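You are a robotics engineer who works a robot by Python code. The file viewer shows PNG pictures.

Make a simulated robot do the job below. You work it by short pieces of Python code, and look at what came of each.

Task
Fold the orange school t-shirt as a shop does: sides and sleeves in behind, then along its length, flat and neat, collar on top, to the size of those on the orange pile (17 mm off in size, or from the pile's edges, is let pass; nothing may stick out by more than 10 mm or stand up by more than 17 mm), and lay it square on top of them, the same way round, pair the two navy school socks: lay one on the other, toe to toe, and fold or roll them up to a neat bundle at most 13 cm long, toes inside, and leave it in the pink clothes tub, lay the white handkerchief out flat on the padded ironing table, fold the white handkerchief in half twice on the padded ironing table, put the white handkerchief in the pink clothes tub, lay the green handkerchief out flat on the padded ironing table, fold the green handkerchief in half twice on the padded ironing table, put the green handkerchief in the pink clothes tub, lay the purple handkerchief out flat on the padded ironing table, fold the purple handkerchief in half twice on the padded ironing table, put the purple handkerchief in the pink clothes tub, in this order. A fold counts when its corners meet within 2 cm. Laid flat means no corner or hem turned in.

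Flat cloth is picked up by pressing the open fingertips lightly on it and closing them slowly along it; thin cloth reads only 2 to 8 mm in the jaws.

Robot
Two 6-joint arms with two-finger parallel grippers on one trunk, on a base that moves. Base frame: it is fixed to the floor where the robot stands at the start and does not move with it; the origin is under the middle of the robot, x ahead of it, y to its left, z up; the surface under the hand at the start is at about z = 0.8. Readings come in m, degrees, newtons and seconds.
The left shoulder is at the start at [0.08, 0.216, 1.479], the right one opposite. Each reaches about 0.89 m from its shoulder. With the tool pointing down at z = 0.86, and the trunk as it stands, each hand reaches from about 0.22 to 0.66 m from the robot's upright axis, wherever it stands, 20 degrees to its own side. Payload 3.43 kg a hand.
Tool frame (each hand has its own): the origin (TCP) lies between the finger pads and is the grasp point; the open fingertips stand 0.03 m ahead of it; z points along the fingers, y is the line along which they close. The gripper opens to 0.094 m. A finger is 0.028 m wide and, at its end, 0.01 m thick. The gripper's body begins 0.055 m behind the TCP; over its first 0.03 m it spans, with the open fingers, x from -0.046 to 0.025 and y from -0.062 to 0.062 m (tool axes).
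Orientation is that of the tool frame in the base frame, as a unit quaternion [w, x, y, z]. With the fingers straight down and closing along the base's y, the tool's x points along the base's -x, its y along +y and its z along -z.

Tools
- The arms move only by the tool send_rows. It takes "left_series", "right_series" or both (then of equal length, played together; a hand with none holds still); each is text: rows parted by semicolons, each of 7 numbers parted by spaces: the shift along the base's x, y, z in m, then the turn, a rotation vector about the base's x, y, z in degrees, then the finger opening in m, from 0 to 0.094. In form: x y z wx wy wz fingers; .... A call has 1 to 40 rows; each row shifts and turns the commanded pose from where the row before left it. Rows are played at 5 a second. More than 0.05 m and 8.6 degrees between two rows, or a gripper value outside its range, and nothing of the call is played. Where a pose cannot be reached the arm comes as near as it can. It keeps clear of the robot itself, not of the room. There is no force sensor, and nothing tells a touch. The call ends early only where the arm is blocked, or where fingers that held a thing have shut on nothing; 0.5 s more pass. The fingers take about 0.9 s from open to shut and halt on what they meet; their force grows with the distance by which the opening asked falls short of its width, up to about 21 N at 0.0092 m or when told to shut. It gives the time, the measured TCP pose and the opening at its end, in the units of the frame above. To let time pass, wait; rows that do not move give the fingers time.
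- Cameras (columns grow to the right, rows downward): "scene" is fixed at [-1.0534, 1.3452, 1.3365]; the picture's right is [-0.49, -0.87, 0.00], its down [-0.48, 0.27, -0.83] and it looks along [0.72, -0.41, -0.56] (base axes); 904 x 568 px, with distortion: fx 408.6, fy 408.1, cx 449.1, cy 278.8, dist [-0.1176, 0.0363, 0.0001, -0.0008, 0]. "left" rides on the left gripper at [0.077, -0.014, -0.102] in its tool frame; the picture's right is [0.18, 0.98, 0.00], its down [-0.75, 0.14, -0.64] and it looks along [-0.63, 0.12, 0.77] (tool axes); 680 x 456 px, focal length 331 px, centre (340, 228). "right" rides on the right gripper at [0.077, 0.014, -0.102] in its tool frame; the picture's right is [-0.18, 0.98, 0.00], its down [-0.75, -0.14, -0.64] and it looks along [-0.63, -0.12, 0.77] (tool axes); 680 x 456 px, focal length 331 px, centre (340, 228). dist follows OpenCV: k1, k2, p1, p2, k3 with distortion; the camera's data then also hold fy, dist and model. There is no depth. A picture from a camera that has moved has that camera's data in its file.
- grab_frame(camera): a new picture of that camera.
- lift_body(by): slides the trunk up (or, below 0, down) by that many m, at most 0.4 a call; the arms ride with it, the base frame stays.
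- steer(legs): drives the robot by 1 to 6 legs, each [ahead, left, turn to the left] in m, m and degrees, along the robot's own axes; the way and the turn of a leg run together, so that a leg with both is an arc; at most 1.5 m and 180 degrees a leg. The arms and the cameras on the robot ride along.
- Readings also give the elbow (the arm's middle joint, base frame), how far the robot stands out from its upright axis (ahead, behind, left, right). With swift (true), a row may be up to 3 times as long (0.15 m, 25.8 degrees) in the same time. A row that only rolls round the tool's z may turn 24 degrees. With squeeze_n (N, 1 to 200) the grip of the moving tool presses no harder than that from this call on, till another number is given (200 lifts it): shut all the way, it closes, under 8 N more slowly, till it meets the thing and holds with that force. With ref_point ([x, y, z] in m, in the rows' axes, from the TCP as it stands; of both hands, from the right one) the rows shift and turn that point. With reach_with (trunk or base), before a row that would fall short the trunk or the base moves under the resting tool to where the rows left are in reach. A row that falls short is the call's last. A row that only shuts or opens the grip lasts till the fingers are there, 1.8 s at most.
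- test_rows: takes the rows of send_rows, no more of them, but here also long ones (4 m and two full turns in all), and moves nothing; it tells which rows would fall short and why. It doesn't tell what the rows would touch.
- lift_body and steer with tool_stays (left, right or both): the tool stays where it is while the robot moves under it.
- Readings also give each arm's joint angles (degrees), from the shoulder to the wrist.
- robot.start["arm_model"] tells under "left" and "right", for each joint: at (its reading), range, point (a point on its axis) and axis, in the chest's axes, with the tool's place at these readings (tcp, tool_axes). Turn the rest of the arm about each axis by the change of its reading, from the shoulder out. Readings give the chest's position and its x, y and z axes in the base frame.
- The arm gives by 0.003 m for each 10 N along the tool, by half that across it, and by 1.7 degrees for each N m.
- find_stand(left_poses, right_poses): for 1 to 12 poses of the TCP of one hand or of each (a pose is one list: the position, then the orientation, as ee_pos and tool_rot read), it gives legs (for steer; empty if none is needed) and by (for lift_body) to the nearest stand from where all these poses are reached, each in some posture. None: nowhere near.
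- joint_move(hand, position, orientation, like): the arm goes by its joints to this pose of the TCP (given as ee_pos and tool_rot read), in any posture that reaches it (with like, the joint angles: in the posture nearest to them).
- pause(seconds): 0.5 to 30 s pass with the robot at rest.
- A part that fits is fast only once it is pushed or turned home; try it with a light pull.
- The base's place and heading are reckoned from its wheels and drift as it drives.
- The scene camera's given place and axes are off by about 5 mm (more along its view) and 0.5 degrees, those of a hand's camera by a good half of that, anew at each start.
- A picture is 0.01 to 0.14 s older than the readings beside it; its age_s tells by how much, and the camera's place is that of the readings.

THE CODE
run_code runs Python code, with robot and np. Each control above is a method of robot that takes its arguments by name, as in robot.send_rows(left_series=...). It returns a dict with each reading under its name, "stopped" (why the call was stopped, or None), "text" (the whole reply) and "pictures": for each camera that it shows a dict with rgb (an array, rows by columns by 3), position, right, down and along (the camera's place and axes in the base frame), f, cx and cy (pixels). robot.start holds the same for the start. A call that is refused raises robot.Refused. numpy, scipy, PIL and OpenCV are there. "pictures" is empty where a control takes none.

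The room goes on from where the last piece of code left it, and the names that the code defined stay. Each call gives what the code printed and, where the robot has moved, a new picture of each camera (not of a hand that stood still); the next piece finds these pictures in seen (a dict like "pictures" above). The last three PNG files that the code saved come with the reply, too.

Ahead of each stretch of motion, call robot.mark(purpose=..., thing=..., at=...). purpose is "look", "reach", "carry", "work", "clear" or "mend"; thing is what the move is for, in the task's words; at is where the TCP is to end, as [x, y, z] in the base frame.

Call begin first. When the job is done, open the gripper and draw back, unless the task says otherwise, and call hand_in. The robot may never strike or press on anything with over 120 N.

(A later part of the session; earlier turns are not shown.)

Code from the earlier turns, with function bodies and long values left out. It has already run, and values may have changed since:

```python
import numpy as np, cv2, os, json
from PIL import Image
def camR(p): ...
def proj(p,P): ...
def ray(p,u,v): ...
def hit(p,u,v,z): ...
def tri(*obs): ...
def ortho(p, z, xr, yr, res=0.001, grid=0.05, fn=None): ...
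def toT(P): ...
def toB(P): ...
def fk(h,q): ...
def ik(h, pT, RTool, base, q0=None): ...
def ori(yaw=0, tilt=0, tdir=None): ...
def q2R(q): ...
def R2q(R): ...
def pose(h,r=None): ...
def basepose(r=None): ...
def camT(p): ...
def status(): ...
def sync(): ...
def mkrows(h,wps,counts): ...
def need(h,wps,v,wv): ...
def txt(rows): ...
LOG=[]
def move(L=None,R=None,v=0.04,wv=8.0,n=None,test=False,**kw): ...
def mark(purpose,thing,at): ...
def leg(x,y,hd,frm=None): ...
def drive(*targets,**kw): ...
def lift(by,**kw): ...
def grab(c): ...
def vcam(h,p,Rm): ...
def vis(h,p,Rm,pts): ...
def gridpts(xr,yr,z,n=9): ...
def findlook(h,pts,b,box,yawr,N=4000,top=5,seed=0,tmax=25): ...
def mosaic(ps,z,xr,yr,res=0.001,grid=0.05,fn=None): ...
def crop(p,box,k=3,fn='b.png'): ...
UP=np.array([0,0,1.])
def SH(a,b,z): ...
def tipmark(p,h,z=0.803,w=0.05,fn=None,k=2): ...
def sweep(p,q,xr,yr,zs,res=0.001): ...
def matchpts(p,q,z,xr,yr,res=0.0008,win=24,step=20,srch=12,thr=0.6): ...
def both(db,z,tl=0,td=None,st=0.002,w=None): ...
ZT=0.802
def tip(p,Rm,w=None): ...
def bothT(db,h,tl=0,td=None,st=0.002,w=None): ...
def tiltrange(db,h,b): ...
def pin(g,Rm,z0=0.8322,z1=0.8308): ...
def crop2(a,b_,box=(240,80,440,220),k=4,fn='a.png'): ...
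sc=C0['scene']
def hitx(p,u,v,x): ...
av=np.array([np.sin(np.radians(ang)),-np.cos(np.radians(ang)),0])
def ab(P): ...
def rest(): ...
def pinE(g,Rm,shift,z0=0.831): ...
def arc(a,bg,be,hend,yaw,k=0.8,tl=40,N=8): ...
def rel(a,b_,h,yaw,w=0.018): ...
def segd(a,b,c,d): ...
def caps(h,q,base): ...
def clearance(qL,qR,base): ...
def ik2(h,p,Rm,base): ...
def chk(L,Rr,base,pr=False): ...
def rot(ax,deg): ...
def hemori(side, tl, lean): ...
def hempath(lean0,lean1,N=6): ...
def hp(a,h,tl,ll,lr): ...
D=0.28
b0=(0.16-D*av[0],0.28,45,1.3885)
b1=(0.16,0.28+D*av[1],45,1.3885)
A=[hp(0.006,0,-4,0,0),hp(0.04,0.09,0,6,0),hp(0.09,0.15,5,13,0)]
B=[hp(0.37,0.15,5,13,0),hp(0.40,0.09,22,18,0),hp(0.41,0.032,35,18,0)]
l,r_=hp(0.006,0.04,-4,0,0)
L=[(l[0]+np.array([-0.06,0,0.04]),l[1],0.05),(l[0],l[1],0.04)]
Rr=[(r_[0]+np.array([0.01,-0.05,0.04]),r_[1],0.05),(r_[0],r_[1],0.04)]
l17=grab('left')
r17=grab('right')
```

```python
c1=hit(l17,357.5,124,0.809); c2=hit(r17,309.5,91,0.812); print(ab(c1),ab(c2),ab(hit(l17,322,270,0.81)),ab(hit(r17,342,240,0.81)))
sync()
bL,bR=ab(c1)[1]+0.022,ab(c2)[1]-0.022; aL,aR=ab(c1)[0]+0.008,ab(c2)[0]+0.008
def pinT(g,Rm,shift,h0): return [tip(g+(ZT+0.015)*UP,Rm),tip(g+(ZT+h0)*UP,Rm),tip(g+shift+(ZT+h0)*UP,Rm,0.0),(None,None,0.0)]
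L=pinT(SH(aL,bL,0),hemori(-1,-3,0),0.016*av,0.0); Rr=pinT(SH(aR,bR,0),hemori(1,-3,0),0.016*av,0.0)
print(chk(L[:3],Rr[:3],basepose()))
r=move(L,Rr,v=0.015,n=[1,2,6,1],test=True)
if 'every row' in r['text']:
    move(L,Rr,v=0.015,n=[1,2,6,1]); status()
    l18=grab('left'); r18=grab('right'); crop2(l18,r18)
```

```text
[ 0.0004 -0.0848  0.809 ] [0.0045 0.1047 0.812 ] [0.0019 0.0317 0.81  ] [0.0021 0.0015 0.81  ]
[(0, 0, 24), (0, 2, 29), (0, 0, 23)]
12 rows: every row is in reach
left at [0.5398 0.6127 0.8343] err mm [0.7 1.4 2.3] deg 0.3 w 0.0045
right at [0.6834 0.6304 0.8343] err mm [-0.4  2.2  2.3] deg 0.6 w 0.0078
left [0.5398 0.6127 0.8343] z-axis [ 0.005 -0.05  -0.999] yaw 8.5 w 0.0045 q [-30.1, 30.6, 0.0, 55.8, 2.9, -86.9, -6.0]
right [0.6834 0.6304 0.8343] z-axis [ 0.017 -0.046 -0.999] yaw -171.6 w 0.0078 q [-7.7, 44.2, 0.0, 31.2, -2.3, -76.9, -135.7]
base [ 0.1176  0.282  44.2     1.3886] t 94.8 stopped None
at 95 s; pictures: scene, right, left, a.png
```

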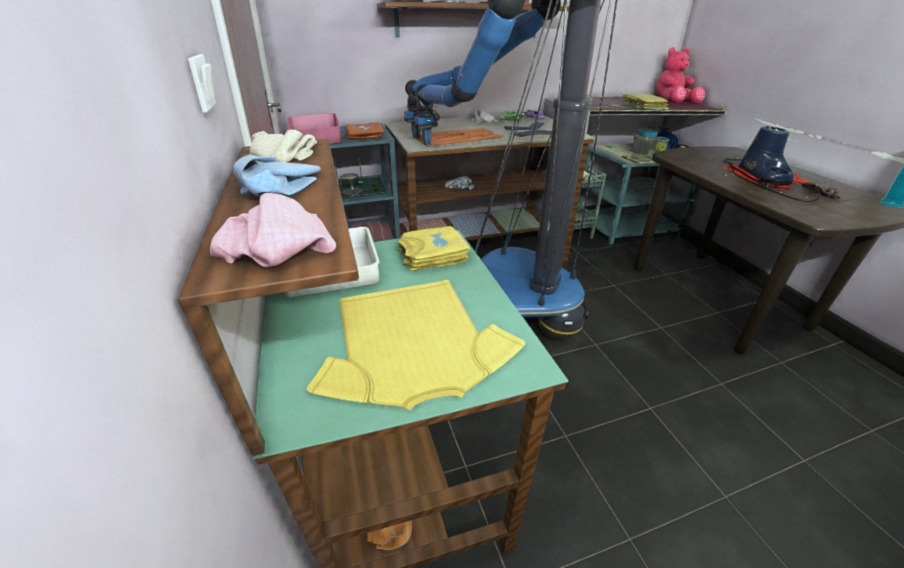

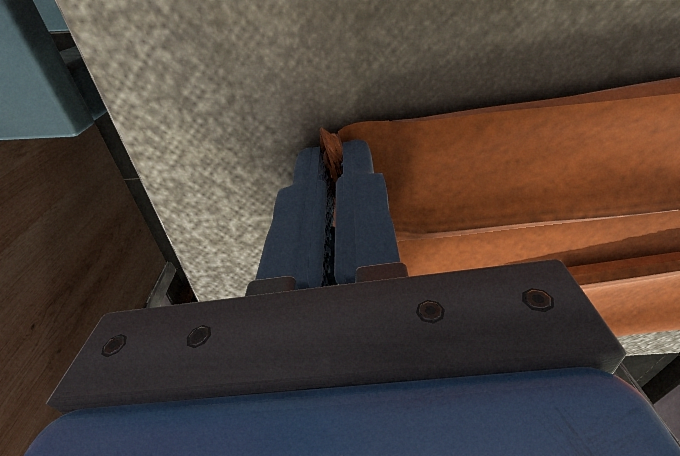

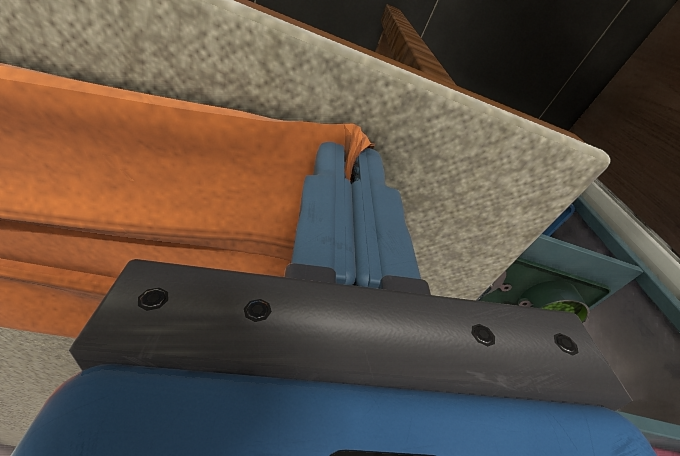

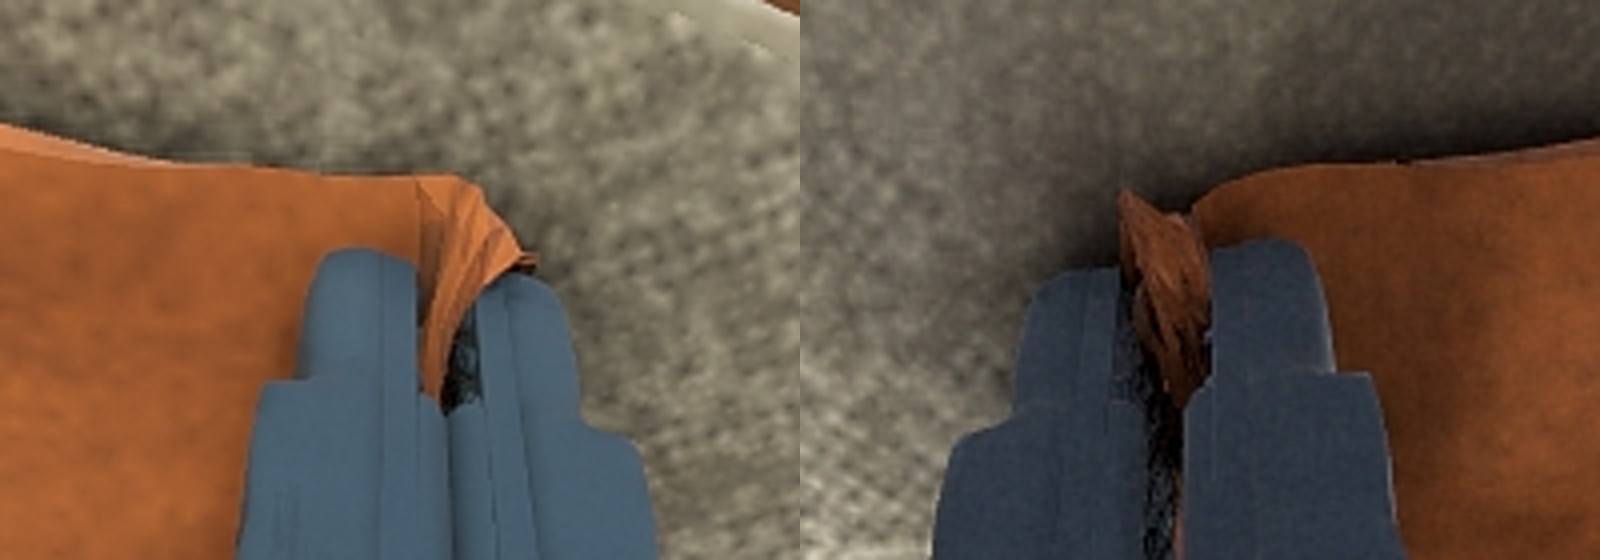

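```python
def hp(a,h,tl,ll,lr,w=None):
    return tip(SH(a,bL,ZT+h),hemori(-1,tl,ll),w),tip(SH(a+0.003,bR,ZT+h),hemori(1,tl,lr),w)
W=[hp(0.028,0.04,0,2,0),hp(0.05,0.10,0,7,0),hp(0.095,0.148,5,12,0)]
L=[w[0] for w in W];Rr=[w[1] for w in W]
r=move(L,Rr,v=0.02,test=True)
if 'every row' in r['text']:
    mark('work','orange school t-shirt',SH(0.42,bR,0.86))
    move(L,Rr,v=0.02); status()
    s4=grab('scene'); crop(s4,(395,75,515,155),10,'a.png')
```

```text
11 rows: every row is in reach
left at [0.5446 0.5364 0.9794] err mm [ 0.9 -0.1  0.2] deg 0.3 w 0.0038
right at [0.6945 0.5551 0.9805] err mm [ 0.1 -0.3  0.6] deg 0.3 w 0.0038
left [0.5446 0.5364 0.9794] z-axis [ 0.189  0.116 -0.975] yaw 8.3 w 0.0038 q [-42.0, 23.9, 0.0, 92.5, -6.5, -105.0, 3.0]
right [0.6945 0.5551 0.9805] z-axis [-0.008  0.09  -0.996] yaw -171.7 w 0.0038 q [0.7, 28.6, 0.0, 85.7, 4.3, -111.0, -143.0]
base [ 0.1189  0.2821 44.2     1.3885] t 97.7 stopped None
at 98 s; pictures: scene, right, left, a.png
```

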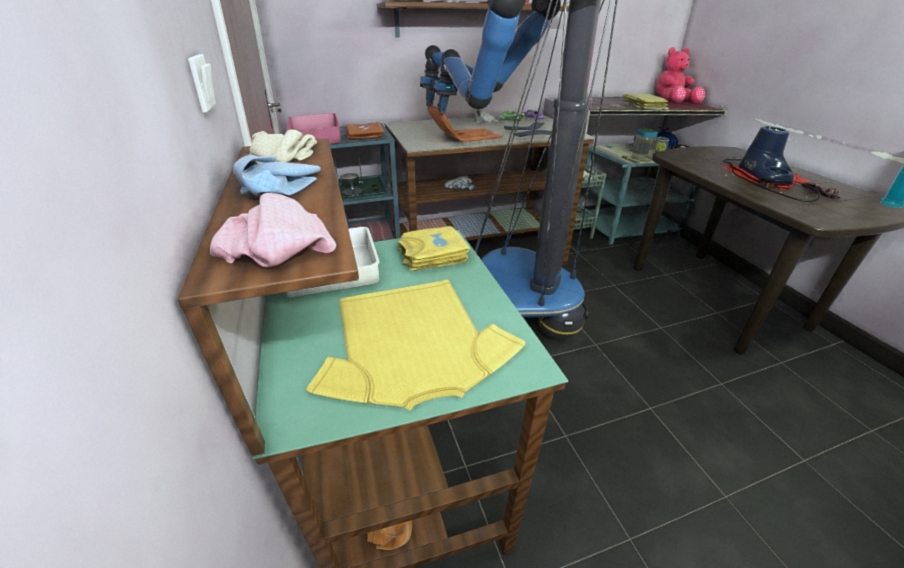

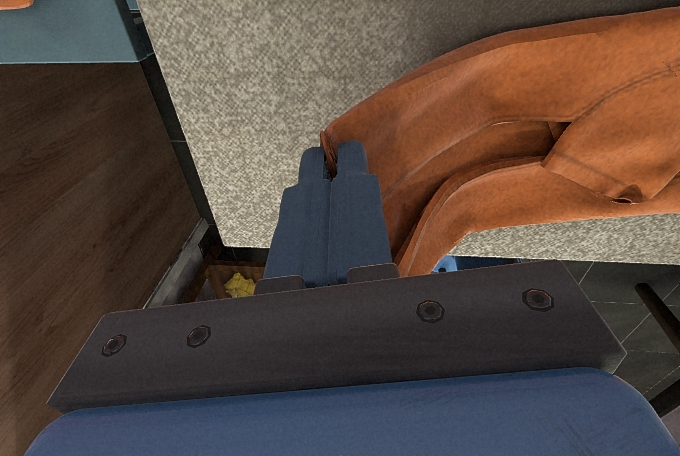

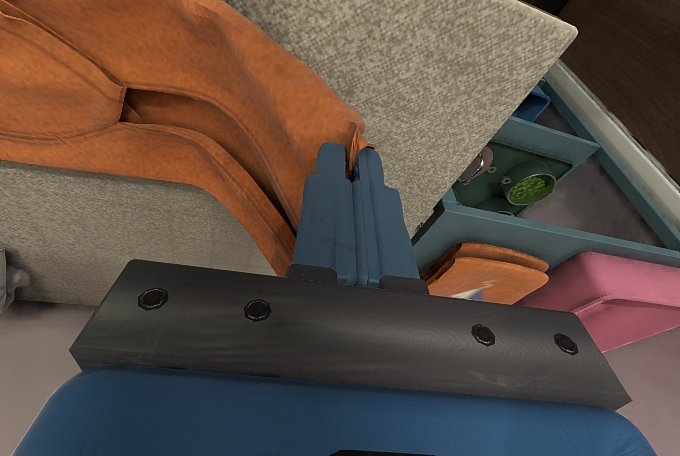

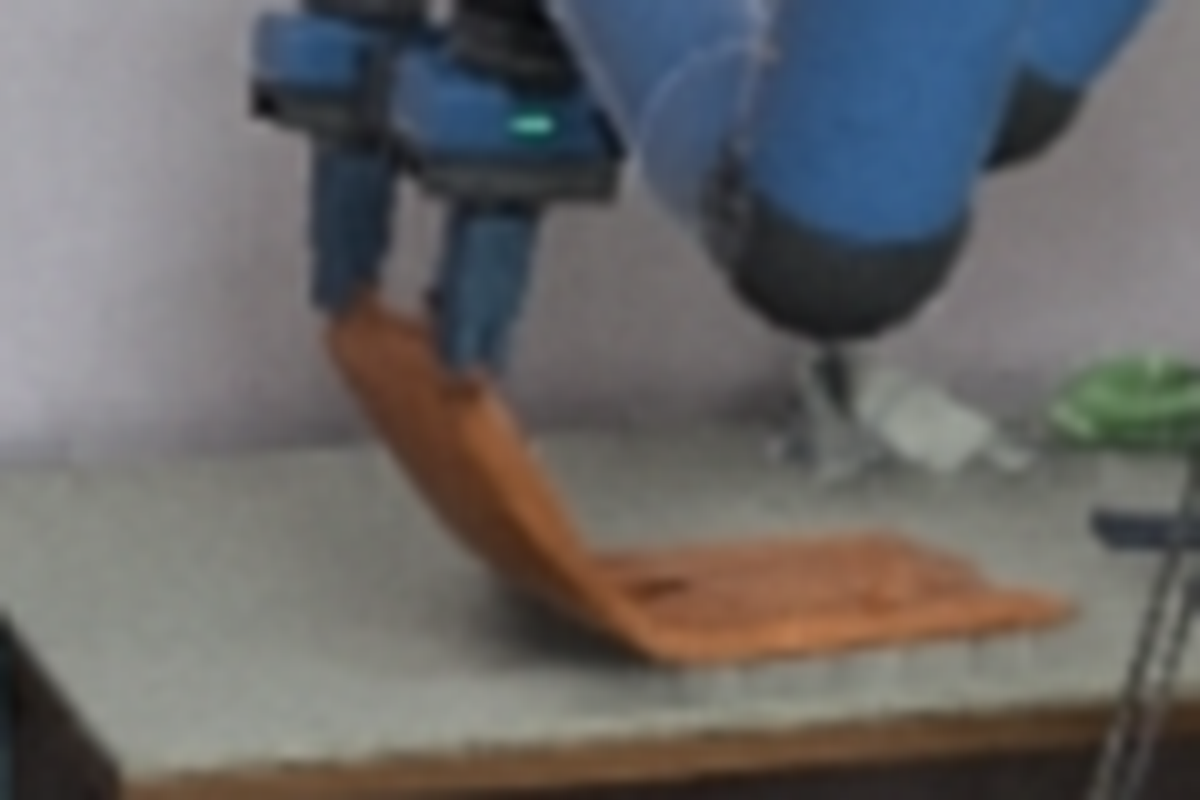

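```python
b=basepose(); D=0.275
b1=(b[0]+D*av[0],b[1]+D*av[1],b[2],b[3])
B=[hp(0.37,0.148,5,12,0),hp(0.395,0.09,20,21,2),hp(0.412,0.032,33,25,4)]
print(b1,chk([x[0] for x in B],[x[1] for x in B],b1,1))
drive(b1[:3])
s4=grab('scene'); crop(s4,(395,75,515,155),10,'a.png')
print(ab(pose('left')[0]),ab(pose('right')[0]))
```

```text
[ -42.   23.    0.   93.   -6. -105.    3.] [   0.   29.    0.   85.    4. -111. -143.] (0, 0, 26)
[-52.  17.   0.  87. -24. -89.  10.] [   9.   20.    0.   86.   19.  -98. -150.] (0, 0, 27)
[-60.  18.   0.  71. -39. -78.  21.] [  17.   17.    0.   76.   33.  -86. -163.] (0, 0, 16)
(np.float64(0.1585921150651493), np.float64(0.009992209899995441), np.float64(44.2), np.float64(1.3885)) [(0, 0, 26), (0, 0, 27), (0, 0, 16)]
left [0.5844 0.2639 0.9797] z-axis [ 0.189  0.12  -0.975] yaw 8.2 w 0.0038 q [-42.0, 23.8, 0.0, 92.5, -6.5, -104.9, 3.0]
right [0.7348 0.2822 0.981 ] z-axis [-0.009  0.094 -0.996] yaw -171.7 w 0.0038 q [0.8, 28.6, 0.0, 85.7, 4.3, -110.9, -143.0]
base [ 0.1584  0.0091 44.4     1.3885] t 100.0 stopped None
[ 0.3731 -0.0682  0.9797] [0.3768 0.0832 0.981 ]
at 100 s; pictures: scene, right, left, a.png
```

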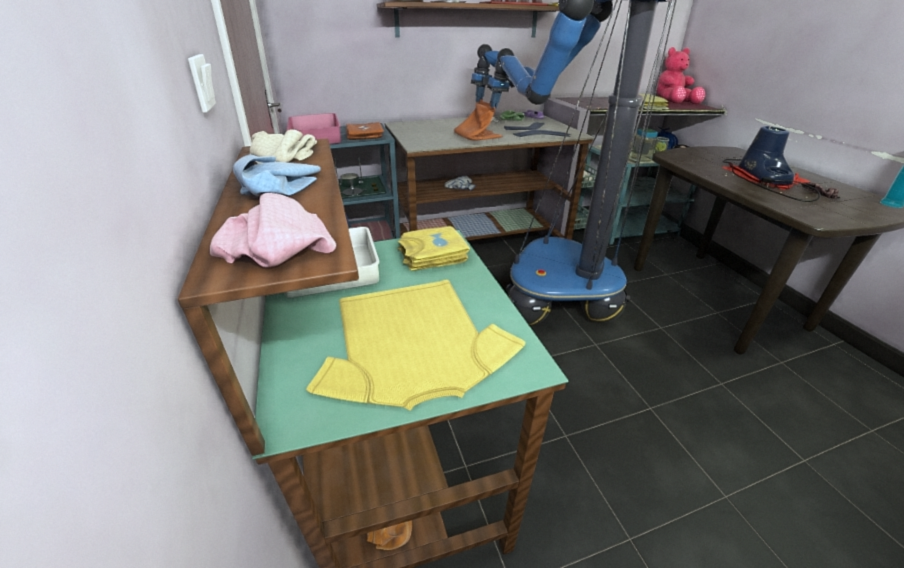

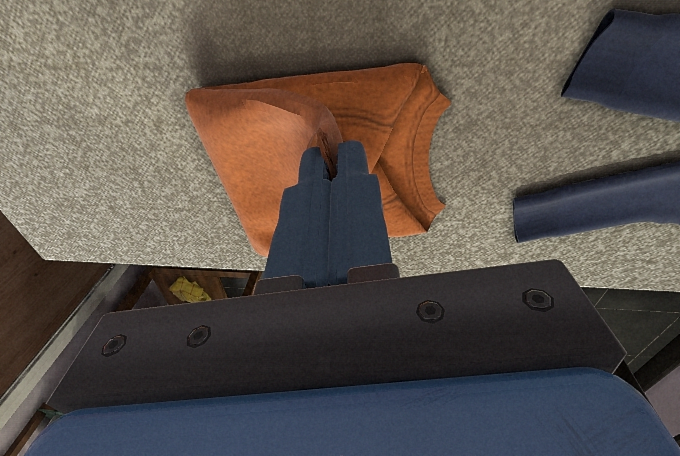

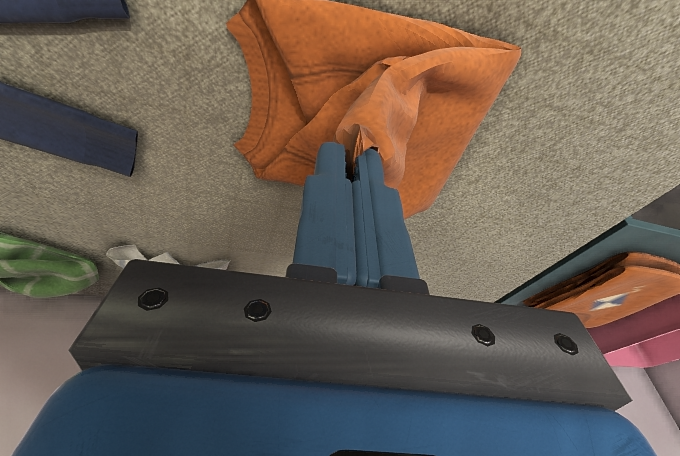

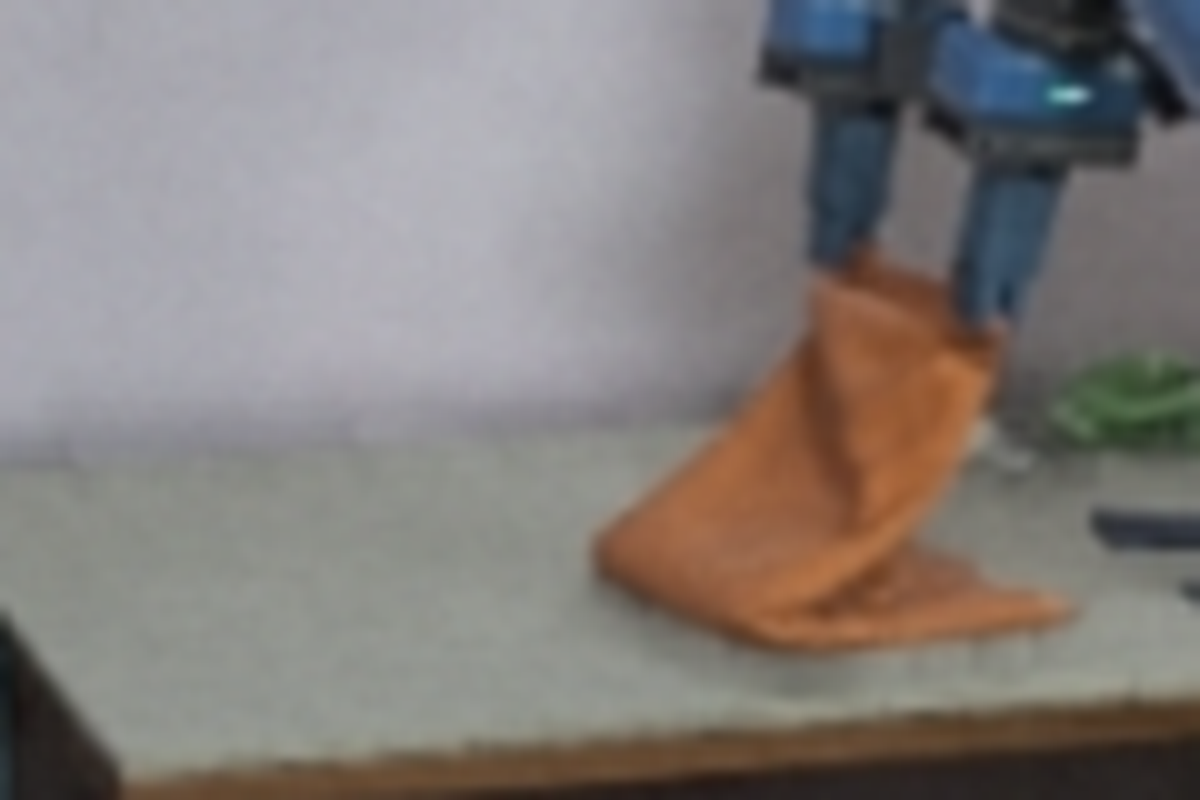

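```python
l19=grab('left'); r19=grab('right')
crop(l19,(215,0,535,230),4,'a.png'); crop(r19,(170,45,470,275),4,'b.png')
print('neck',ab(hit(r19,452,104,0.808)),ab(hit(r19,446,207,0.808)),ab(hit(l19,234,147,0.808)),ab(hit(l19,227,27,0.808)))
print('tri',[ab(tri((r19,*a),(l19,*b_))[0]) for a,b_ in[((452,104),(234,147)),((446,207),(227,27)),((186,95),(425,210)),((255,255),(520,48))]])
```

```text
neck [0.4436 0.0532 0.808 ] [ 0.4405 -0.0497  0.808 ] [0.4412 0.0453 0.808 ] [ 0.4387 -0.0584  0.808 ]
tri [array([0.4436, 0.0508, 0.8016]), array([ 0.4409, -0.0553,  0.8007]), array([0.2342, 0.0974, 0.8189]), array([ 0.2308, -0.0818,  0.821 ])]
at 101 s; pictures: a.png, b.png
```

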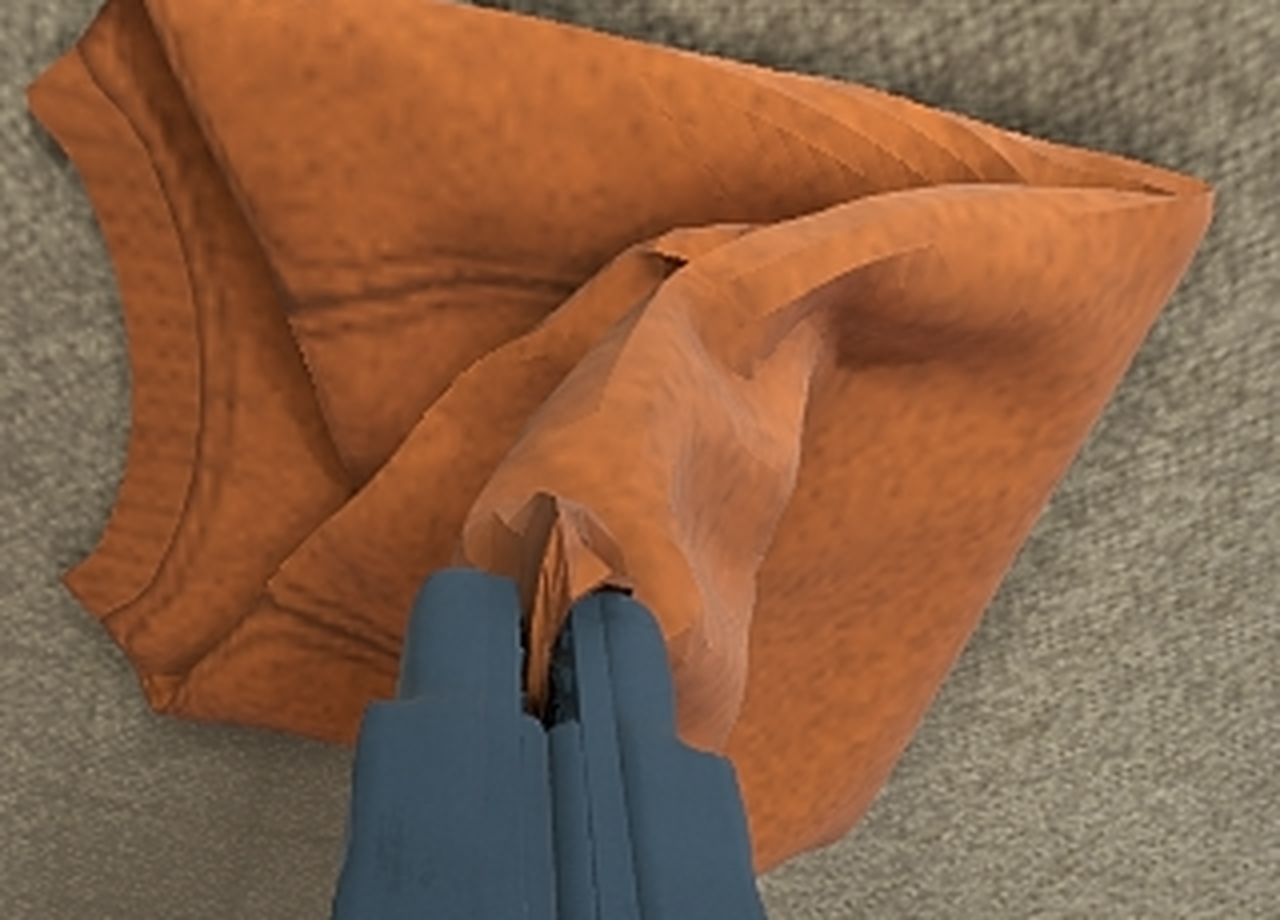

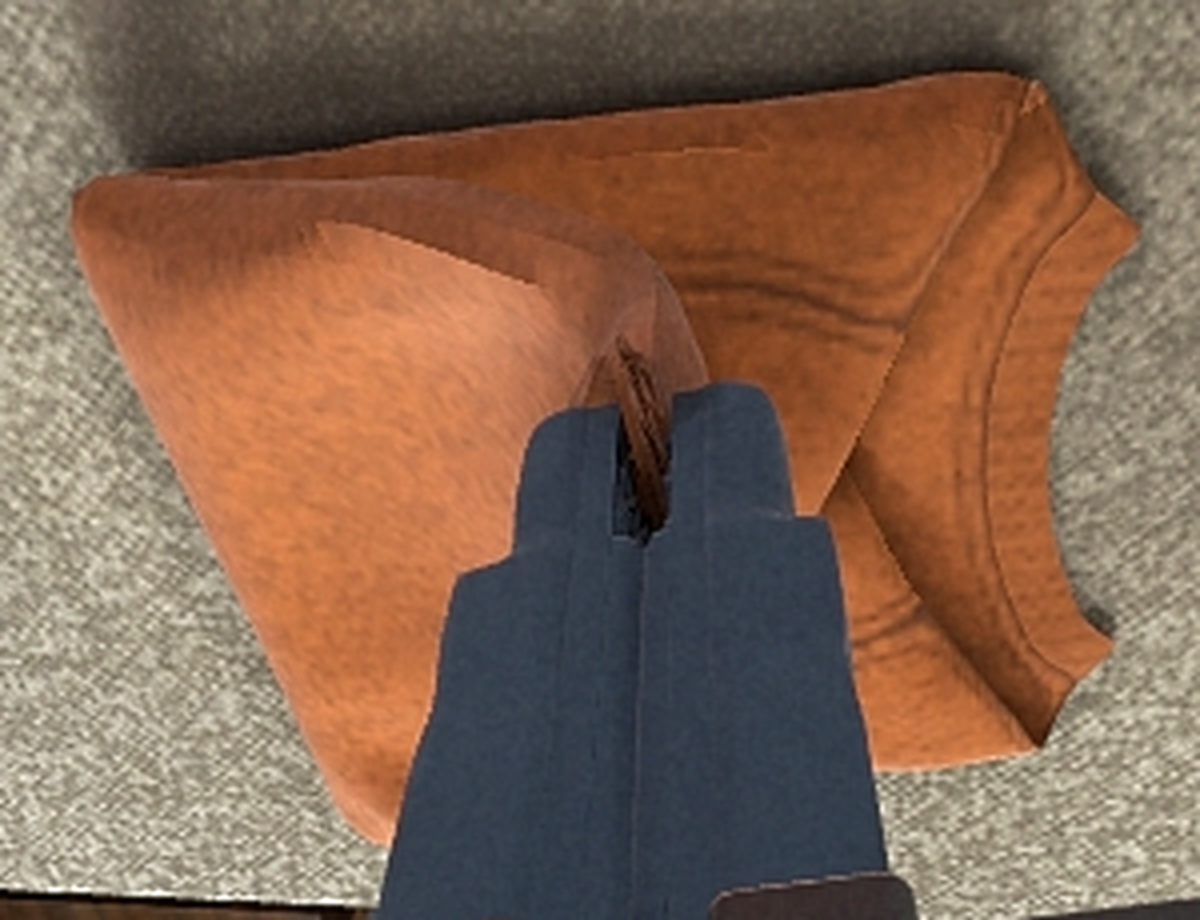

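```python
b=basepose()
for dY in(0,-0.05,-0.1):
    for tl in(20,33):
        bb=(b[0],b[1]+dY,b[2],b[3])
        print(dY,tl,[chk([w[0]],[w[1]],bb)[0] for w in[hp(0.37,0.148,5,12,0)]+[hp(0.407,0.034,tl,ll,lr) for ll,lr in((0,0),(6,4),(12,4),(12,10),(18,4))]])
```

```text
0 20 [(0, 0, 26), (0, 0, -21), (0, 0, -7), (0, 0, 6), (0, 0, 11), (0, 0, 18)]
0 33 [(0, 0, 26), (0, 0, -34), (0, 0, -22), (0, 0, -11), (0, 0, -4), (0, 0, 2)]
-0.05 20 [(0, 0, 35), (0, 0, -11), (0, 0, 8), (0, 0, 21), (0, 0, 30), (0, 0, 36)]
-0.05 33 [(0, 0, 35), (0, 0, -21), (0, 0, -5), (0, 0, 9), (0, 0, 16), (0, 0, 22)]
-0.1 20 [(0, 0, 45), (0, 0, -2), (0, 0, 21), (0, 0, 36), (0, 0, 49), (0, 0, 53)]
-0.1 33 [(0, 0, 45), (0, 0, -10), (0, 0, 11), (0, 0, 25), (0, 0, 36), (0, 0, 42)]
at 101 s; pictures: none, as the robot has not moved
```

```python
bL-=0.003; bR-=0.003
W=[hp(0.388,0.10,14,13,3),hp(0.402,0.06,20,13,5),hp(0.404,0.032,22,13,5)]
L=[w[0] for w in W];Rr=[w[1] for w in W]
r=move(L,Rr,v=0.018,test=True)
if 'every row' in r['text']:
    move(L,Rr,v=0.018); status()
    l20=grab('left'); r20=grab('right'); s4=grab('scene'); crop(s4,(435,95,525,155),10,'a.png')
```

```text
9 rows: every row is in reach
left at [0.5856 0.2253 0.8605] err mm [-0.5  3.4 -0.6] deg 0.5 w 0.0037
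right at [0.7406 0.2427 0.8612] err mm [ 0.7  1.6 -0.5] deg 0.4 w 0.0038
left [0.5856 0.2253 0.8605] z-axis [ 0.167  0.387 -0.907] yaw 8.4 w 0.0037 q [-53.4, 22.7, 0.0, 70.1, -24.2, -86.5, 15.1]
right [0.7406 0.2427 0.8612] z-axis [-0.137  0.352 -0.926] yaw -171.8 w 0.0038 q [11.9, 19.8, 0.0, 75.3, 21.7, -90.6, -155.6]
base [ 0.1582  0.0133 44.3     1.3885] t 103.9 stopped None
at 104 s; pictures: scene, right, left, a.png
```

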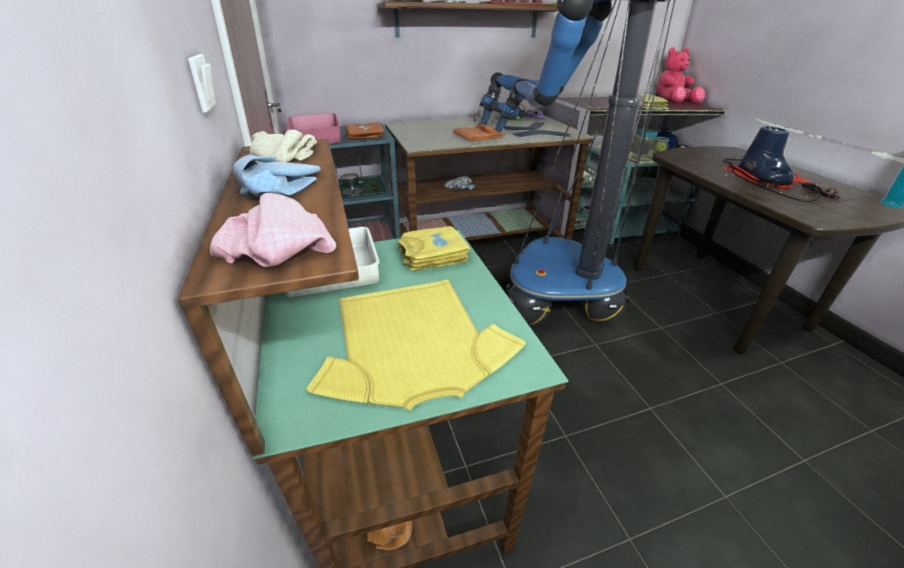

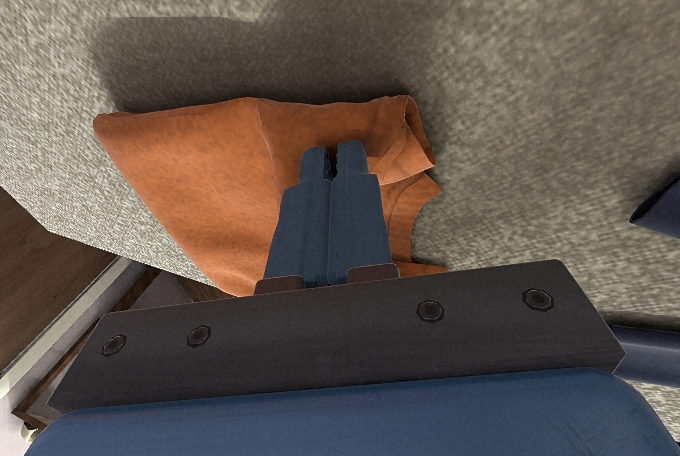

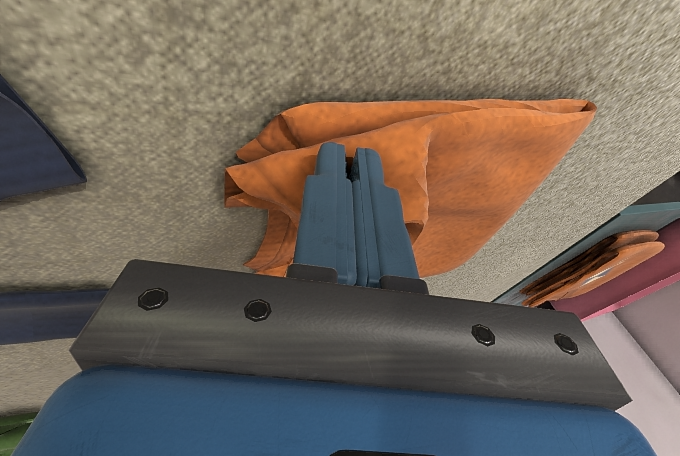

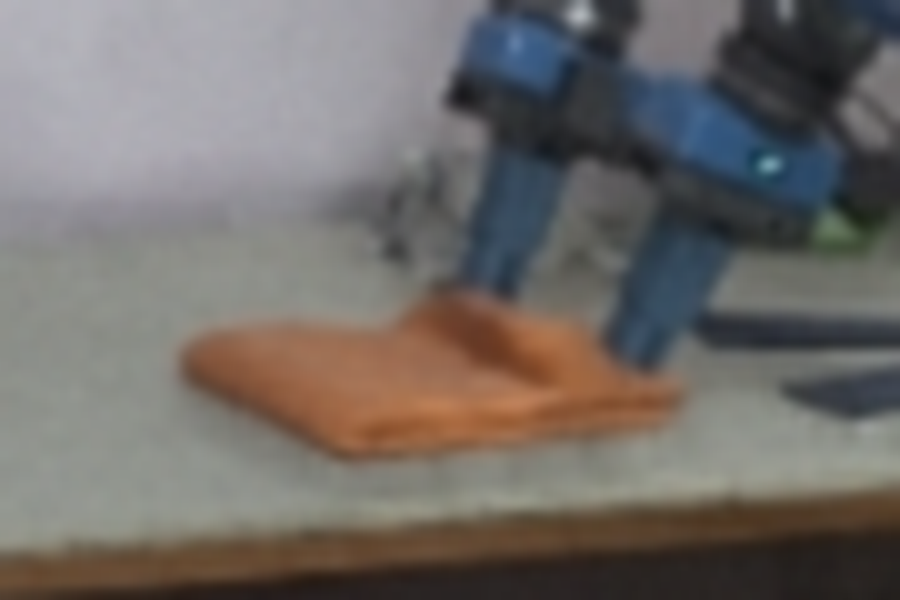

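```python
def cropg(p,box,k=3,fn='b.png',g=0.75):
    im=p['rgb'][box[1]:box[3],box[0]:box[2]].astype(float); im=(255*(im/255)**g).astype(np.uint8)
    Image.fromarray(cv2.resize(im,None,fx=k,fy=k,interpolation=cv2.INTER_CUBIC)).save(fn)
cropg(l20,(210,85,470,290),5,'a.png'); cropg(r20,(220,80,460,290),5,'b.png')
print(LOG[-1])
```

```text
clock: 103.9
left_ee_pos: [0.6203, 0.0943, 0.8605]
left_tool_rot: [0.116, 0.055, 0.975, 0.182]
left_width: 0.0037
left_joint angles: [-53.4, 22.7, 0.0, 70.1, -24.2, -86.5, 15.1]
left_elbow: [0.273, 0.141, 1.069]
right_ee_pos: [0.7754, 0.078, 0.8612]
right_tool_rot: [-0.189, 0.981, -0.028, -0.035]
right_width: 0.0038
right_joint angles: [11.9, 19.8, 0.0, 75.3, 21.7, -90.6, -155.6]
right_elbow: [0.487, -0.108, 1.06]
left joints allow a turn about the tool's z of: [180.0, -150.0]
right joints allow a turn about the tool's z of: [320.0, -10.0]
trunk travel left (down, up): [-0.72, 0.12]
robot x, y, heading: [0.1567, -0.0212, 31.9]
stands out: [0.64, 0.37, 0.36, 0.37]
chest position: [0.1574, -0.021, 1.3885]
chest axes: [[0.8488, 0.5287, -0.0002], [-0.5287, 0.8488, 0.0001], [0.0003, 0.0, 1.0]]
at 104 s; pictures: a.png, b.png
```

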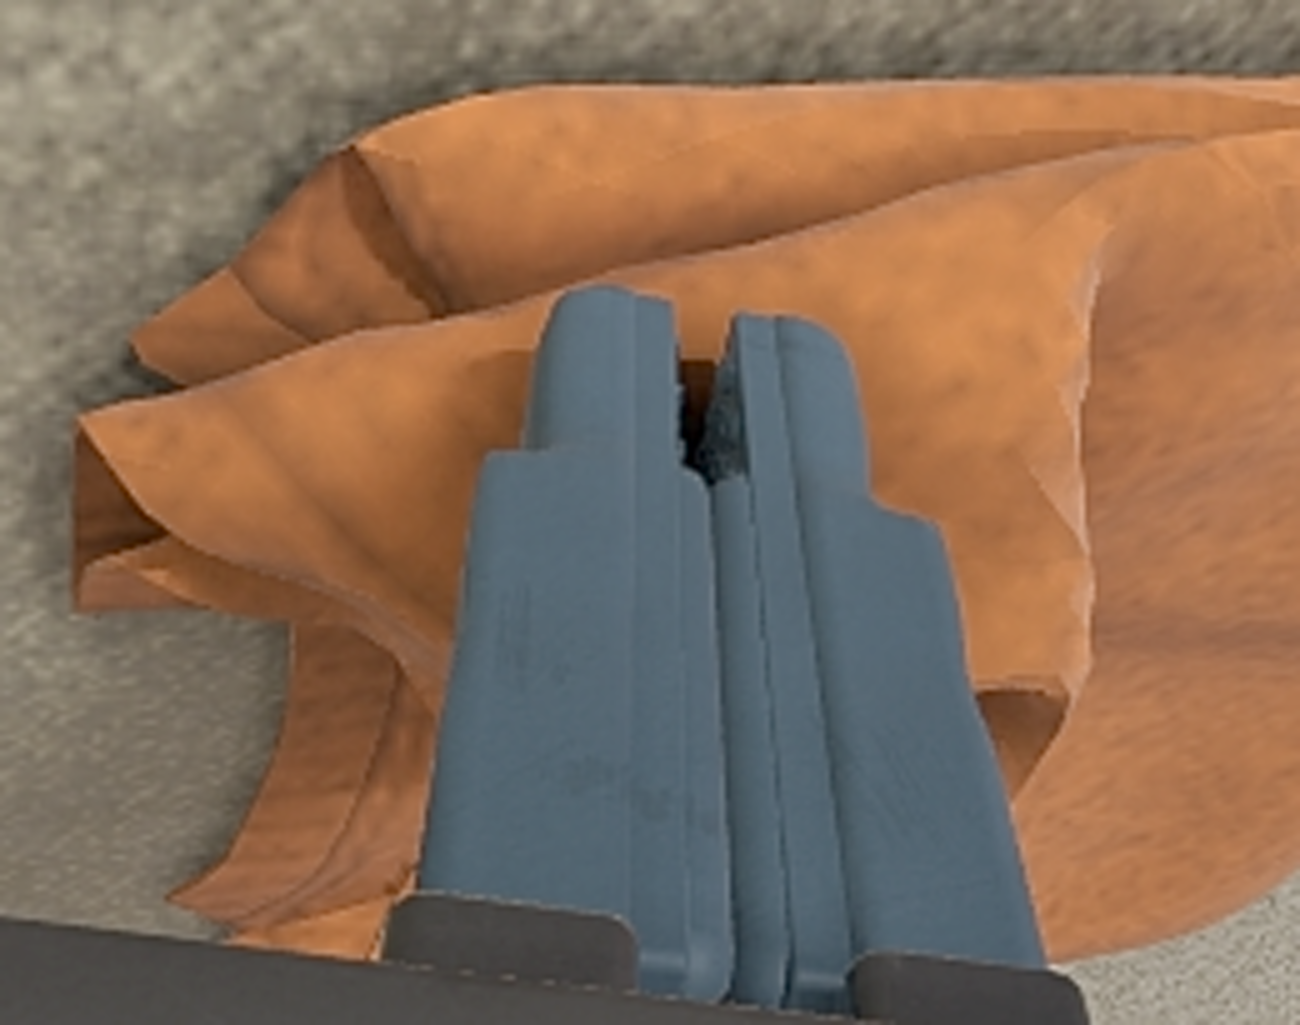

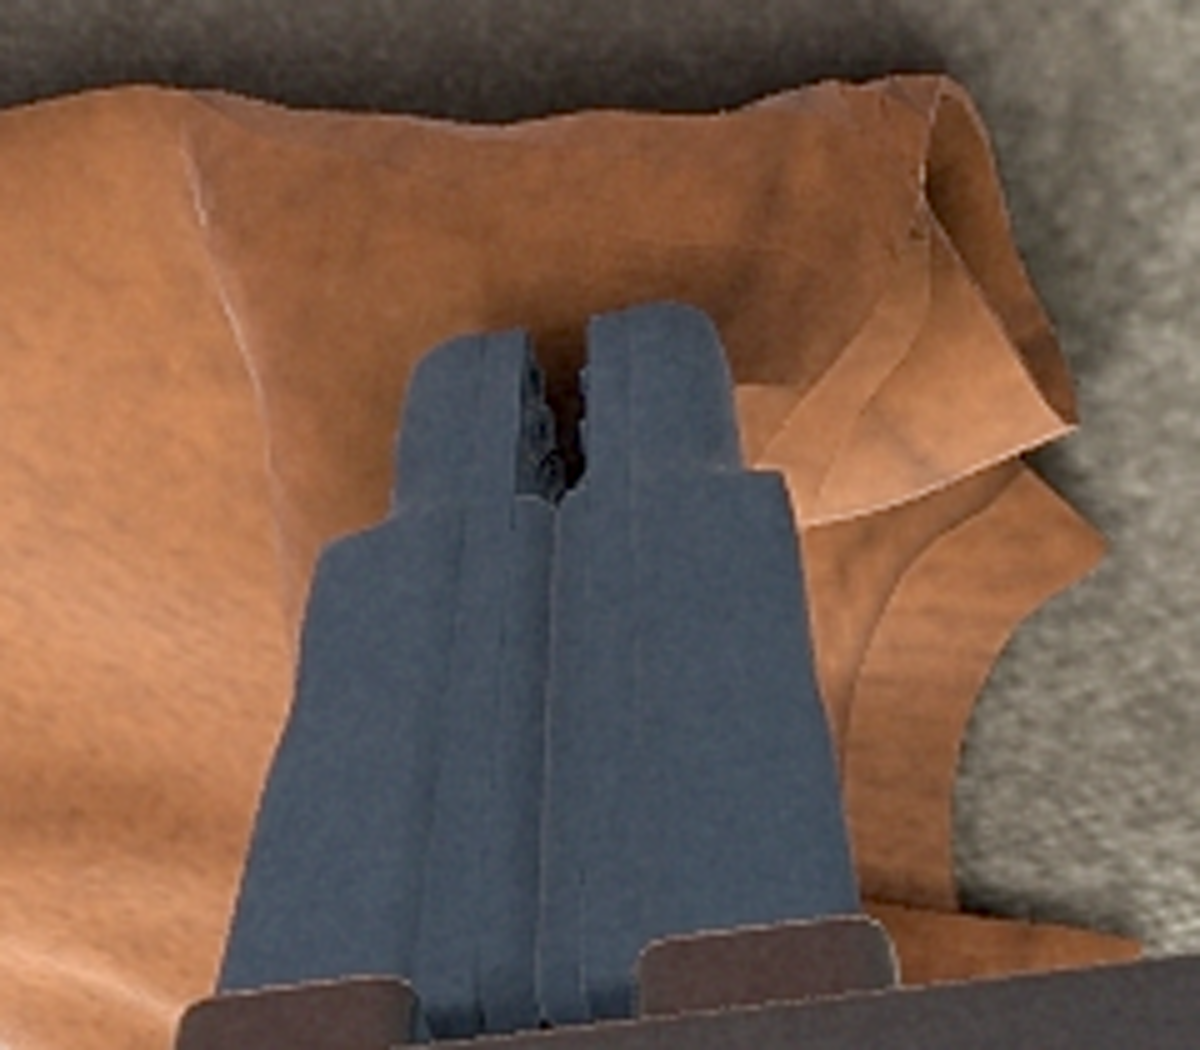

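```python
sync()
mark('clear','orange school t-shirt',SH(0.36,0.1,0.98))
W=[hp(0.408,0.045,22,13,5,0.016),hp(0.40,0.09,15,13,5,0.05)]
L=[w[0] for w in W]+[tip(SH(0.35,-0.06,ZT+0.14),hemori(-1,0,10),0.094)];Rr=[w[1] for w in W]+[tip(SH(0.35,0.10,ZT+0.14),hemori(1,0,3),0.094)]
print(chk(L,Rr,basepose()))
r=move(L,Rr,v=0.02,n=[3,1,1],test=True)
if 'every row' in r['text']:
    move(L,Rr,v=0.02,n=[3,1,1]); status()
    l21=grab('left'); r21=grab('right'); s4=grab('scene'); crop(s4,(435,95,525,155),10,'a.png')
    A=mosaic([l21],0.82,(0.5,0.8),(0.14,0.47),0.0005,0.02);B=mosaic([r21],0.82,(0.5,0.8),(0.14,0.47),0.0005,0.02)
    Image.fromarray(np.hstack([A,B])).save('b.png')
```

```text
[(0, 0, 4), (0, 0, 19), (0, 0, 37)]
11 rows: every row is in reach
left at [0.5835 0.2858 0.9715] err mm [-0.5 -1.5 -0. ] deg 0.5 w 0.0941
right at [0.7485 0.3106 0.9719] err mm [-0.6 -0.8 -0.1] deg 0.2 w 0.0938
left [0.5835 0.2858 0.9715] z-axis [ 0.173  0.031 -0.985] yaw 7.9 w 0.0941 q [-37.7, 24.3, 0.0, 90.5, -0.6, -104.7, 1.1]
right [0.7485 0.3106 0.9719] z-axis [-0.053 -0.008 -0.999] yaw -171.5 w 0.0938 q [-1.0, 36.4, 0.0, 70.8, 2.0, -109.5, -142.7]
base [ 0.1582  0.0132 44.3     1.3885] t 107.3 stopped None
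at 107 s; pictures: scene, right, left, a.png, b.png
```

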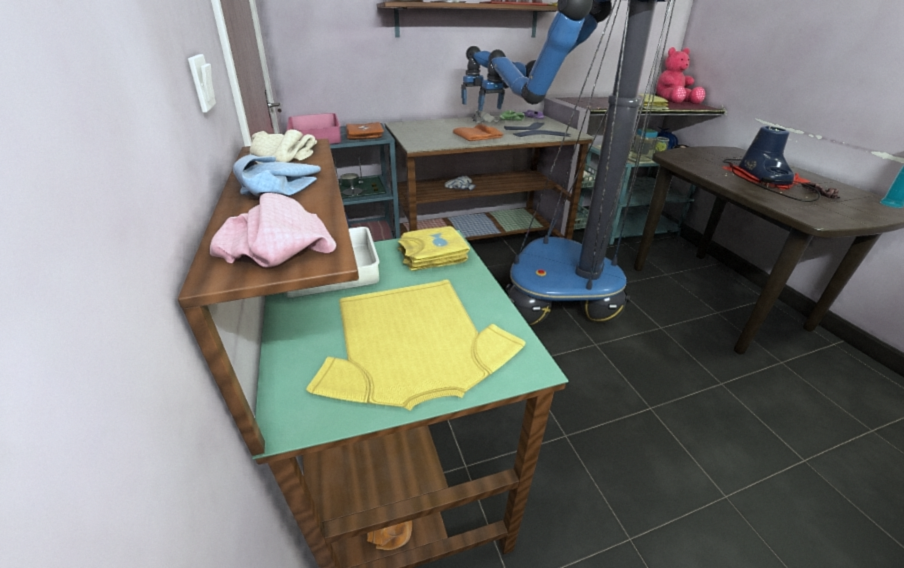

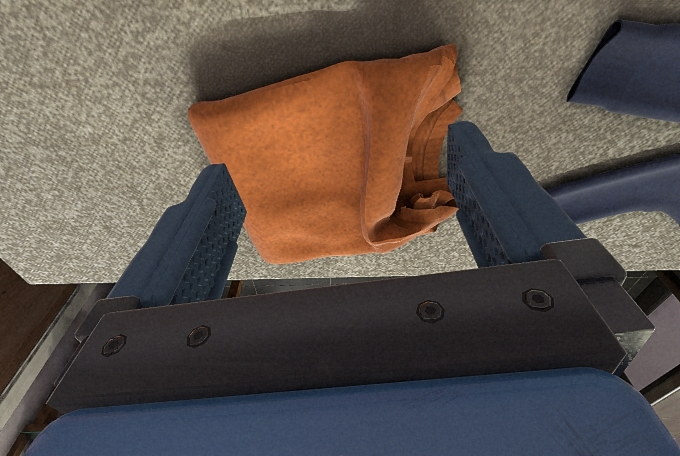

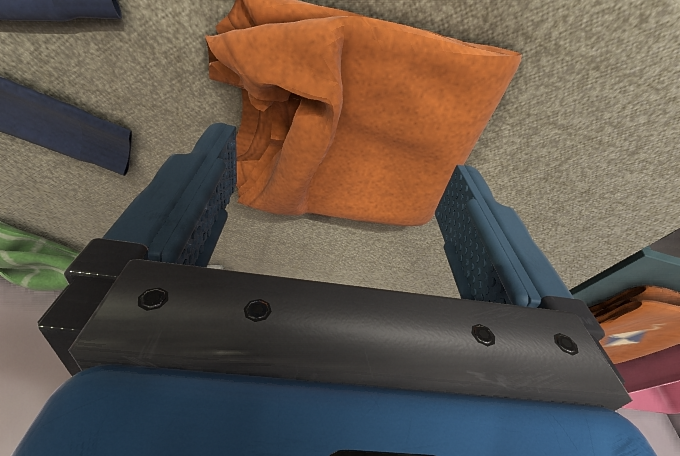

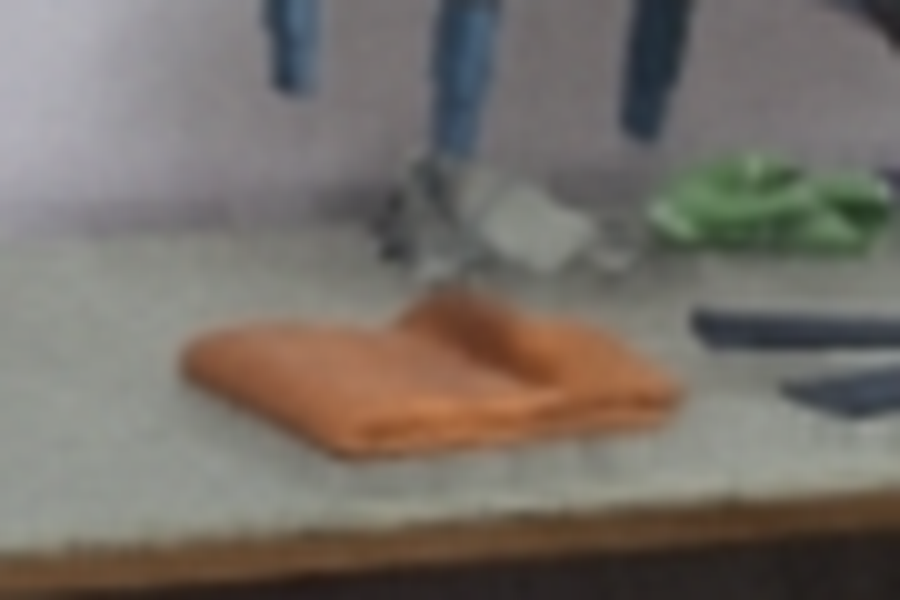

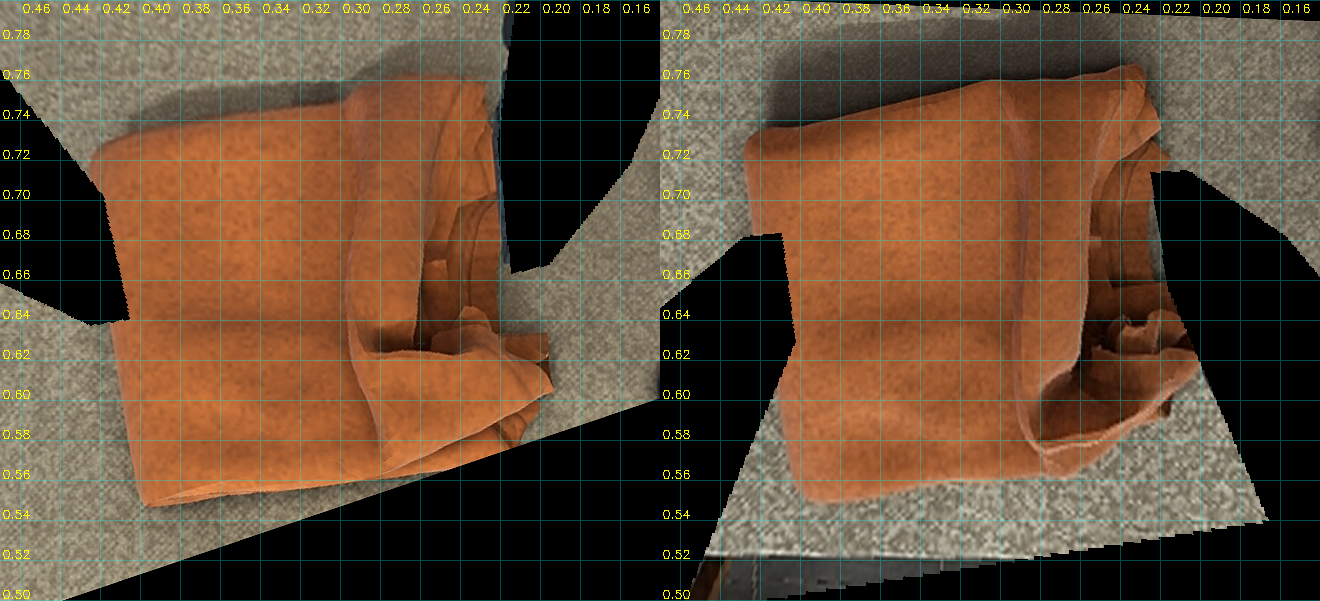

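```python
cropg(l21,(190,0,390,230),5,'a.png',0.65); cropg(r21,(330,35,490,265),5,'b.png',0.65)
for nm,a,b_ in[('near hem corner',(207,38),(458,209)),('ridge kink',(337,108),(372,240))]:
    X,e=tri((l21,*a),(r21,*b_)); print(nm,ab(X),e)
```

```text
near hem corner [ 0.4481 -0.0521  0.8085] [array([0.9, 0.1]), array([0.6, 0. ])]
ridge kink [ 0.355  -0.0396  0.8483] [array([-3. , -0.5]), array([-2.2,  0.4])]
at 107 s; pictures: a.png, b.png
```

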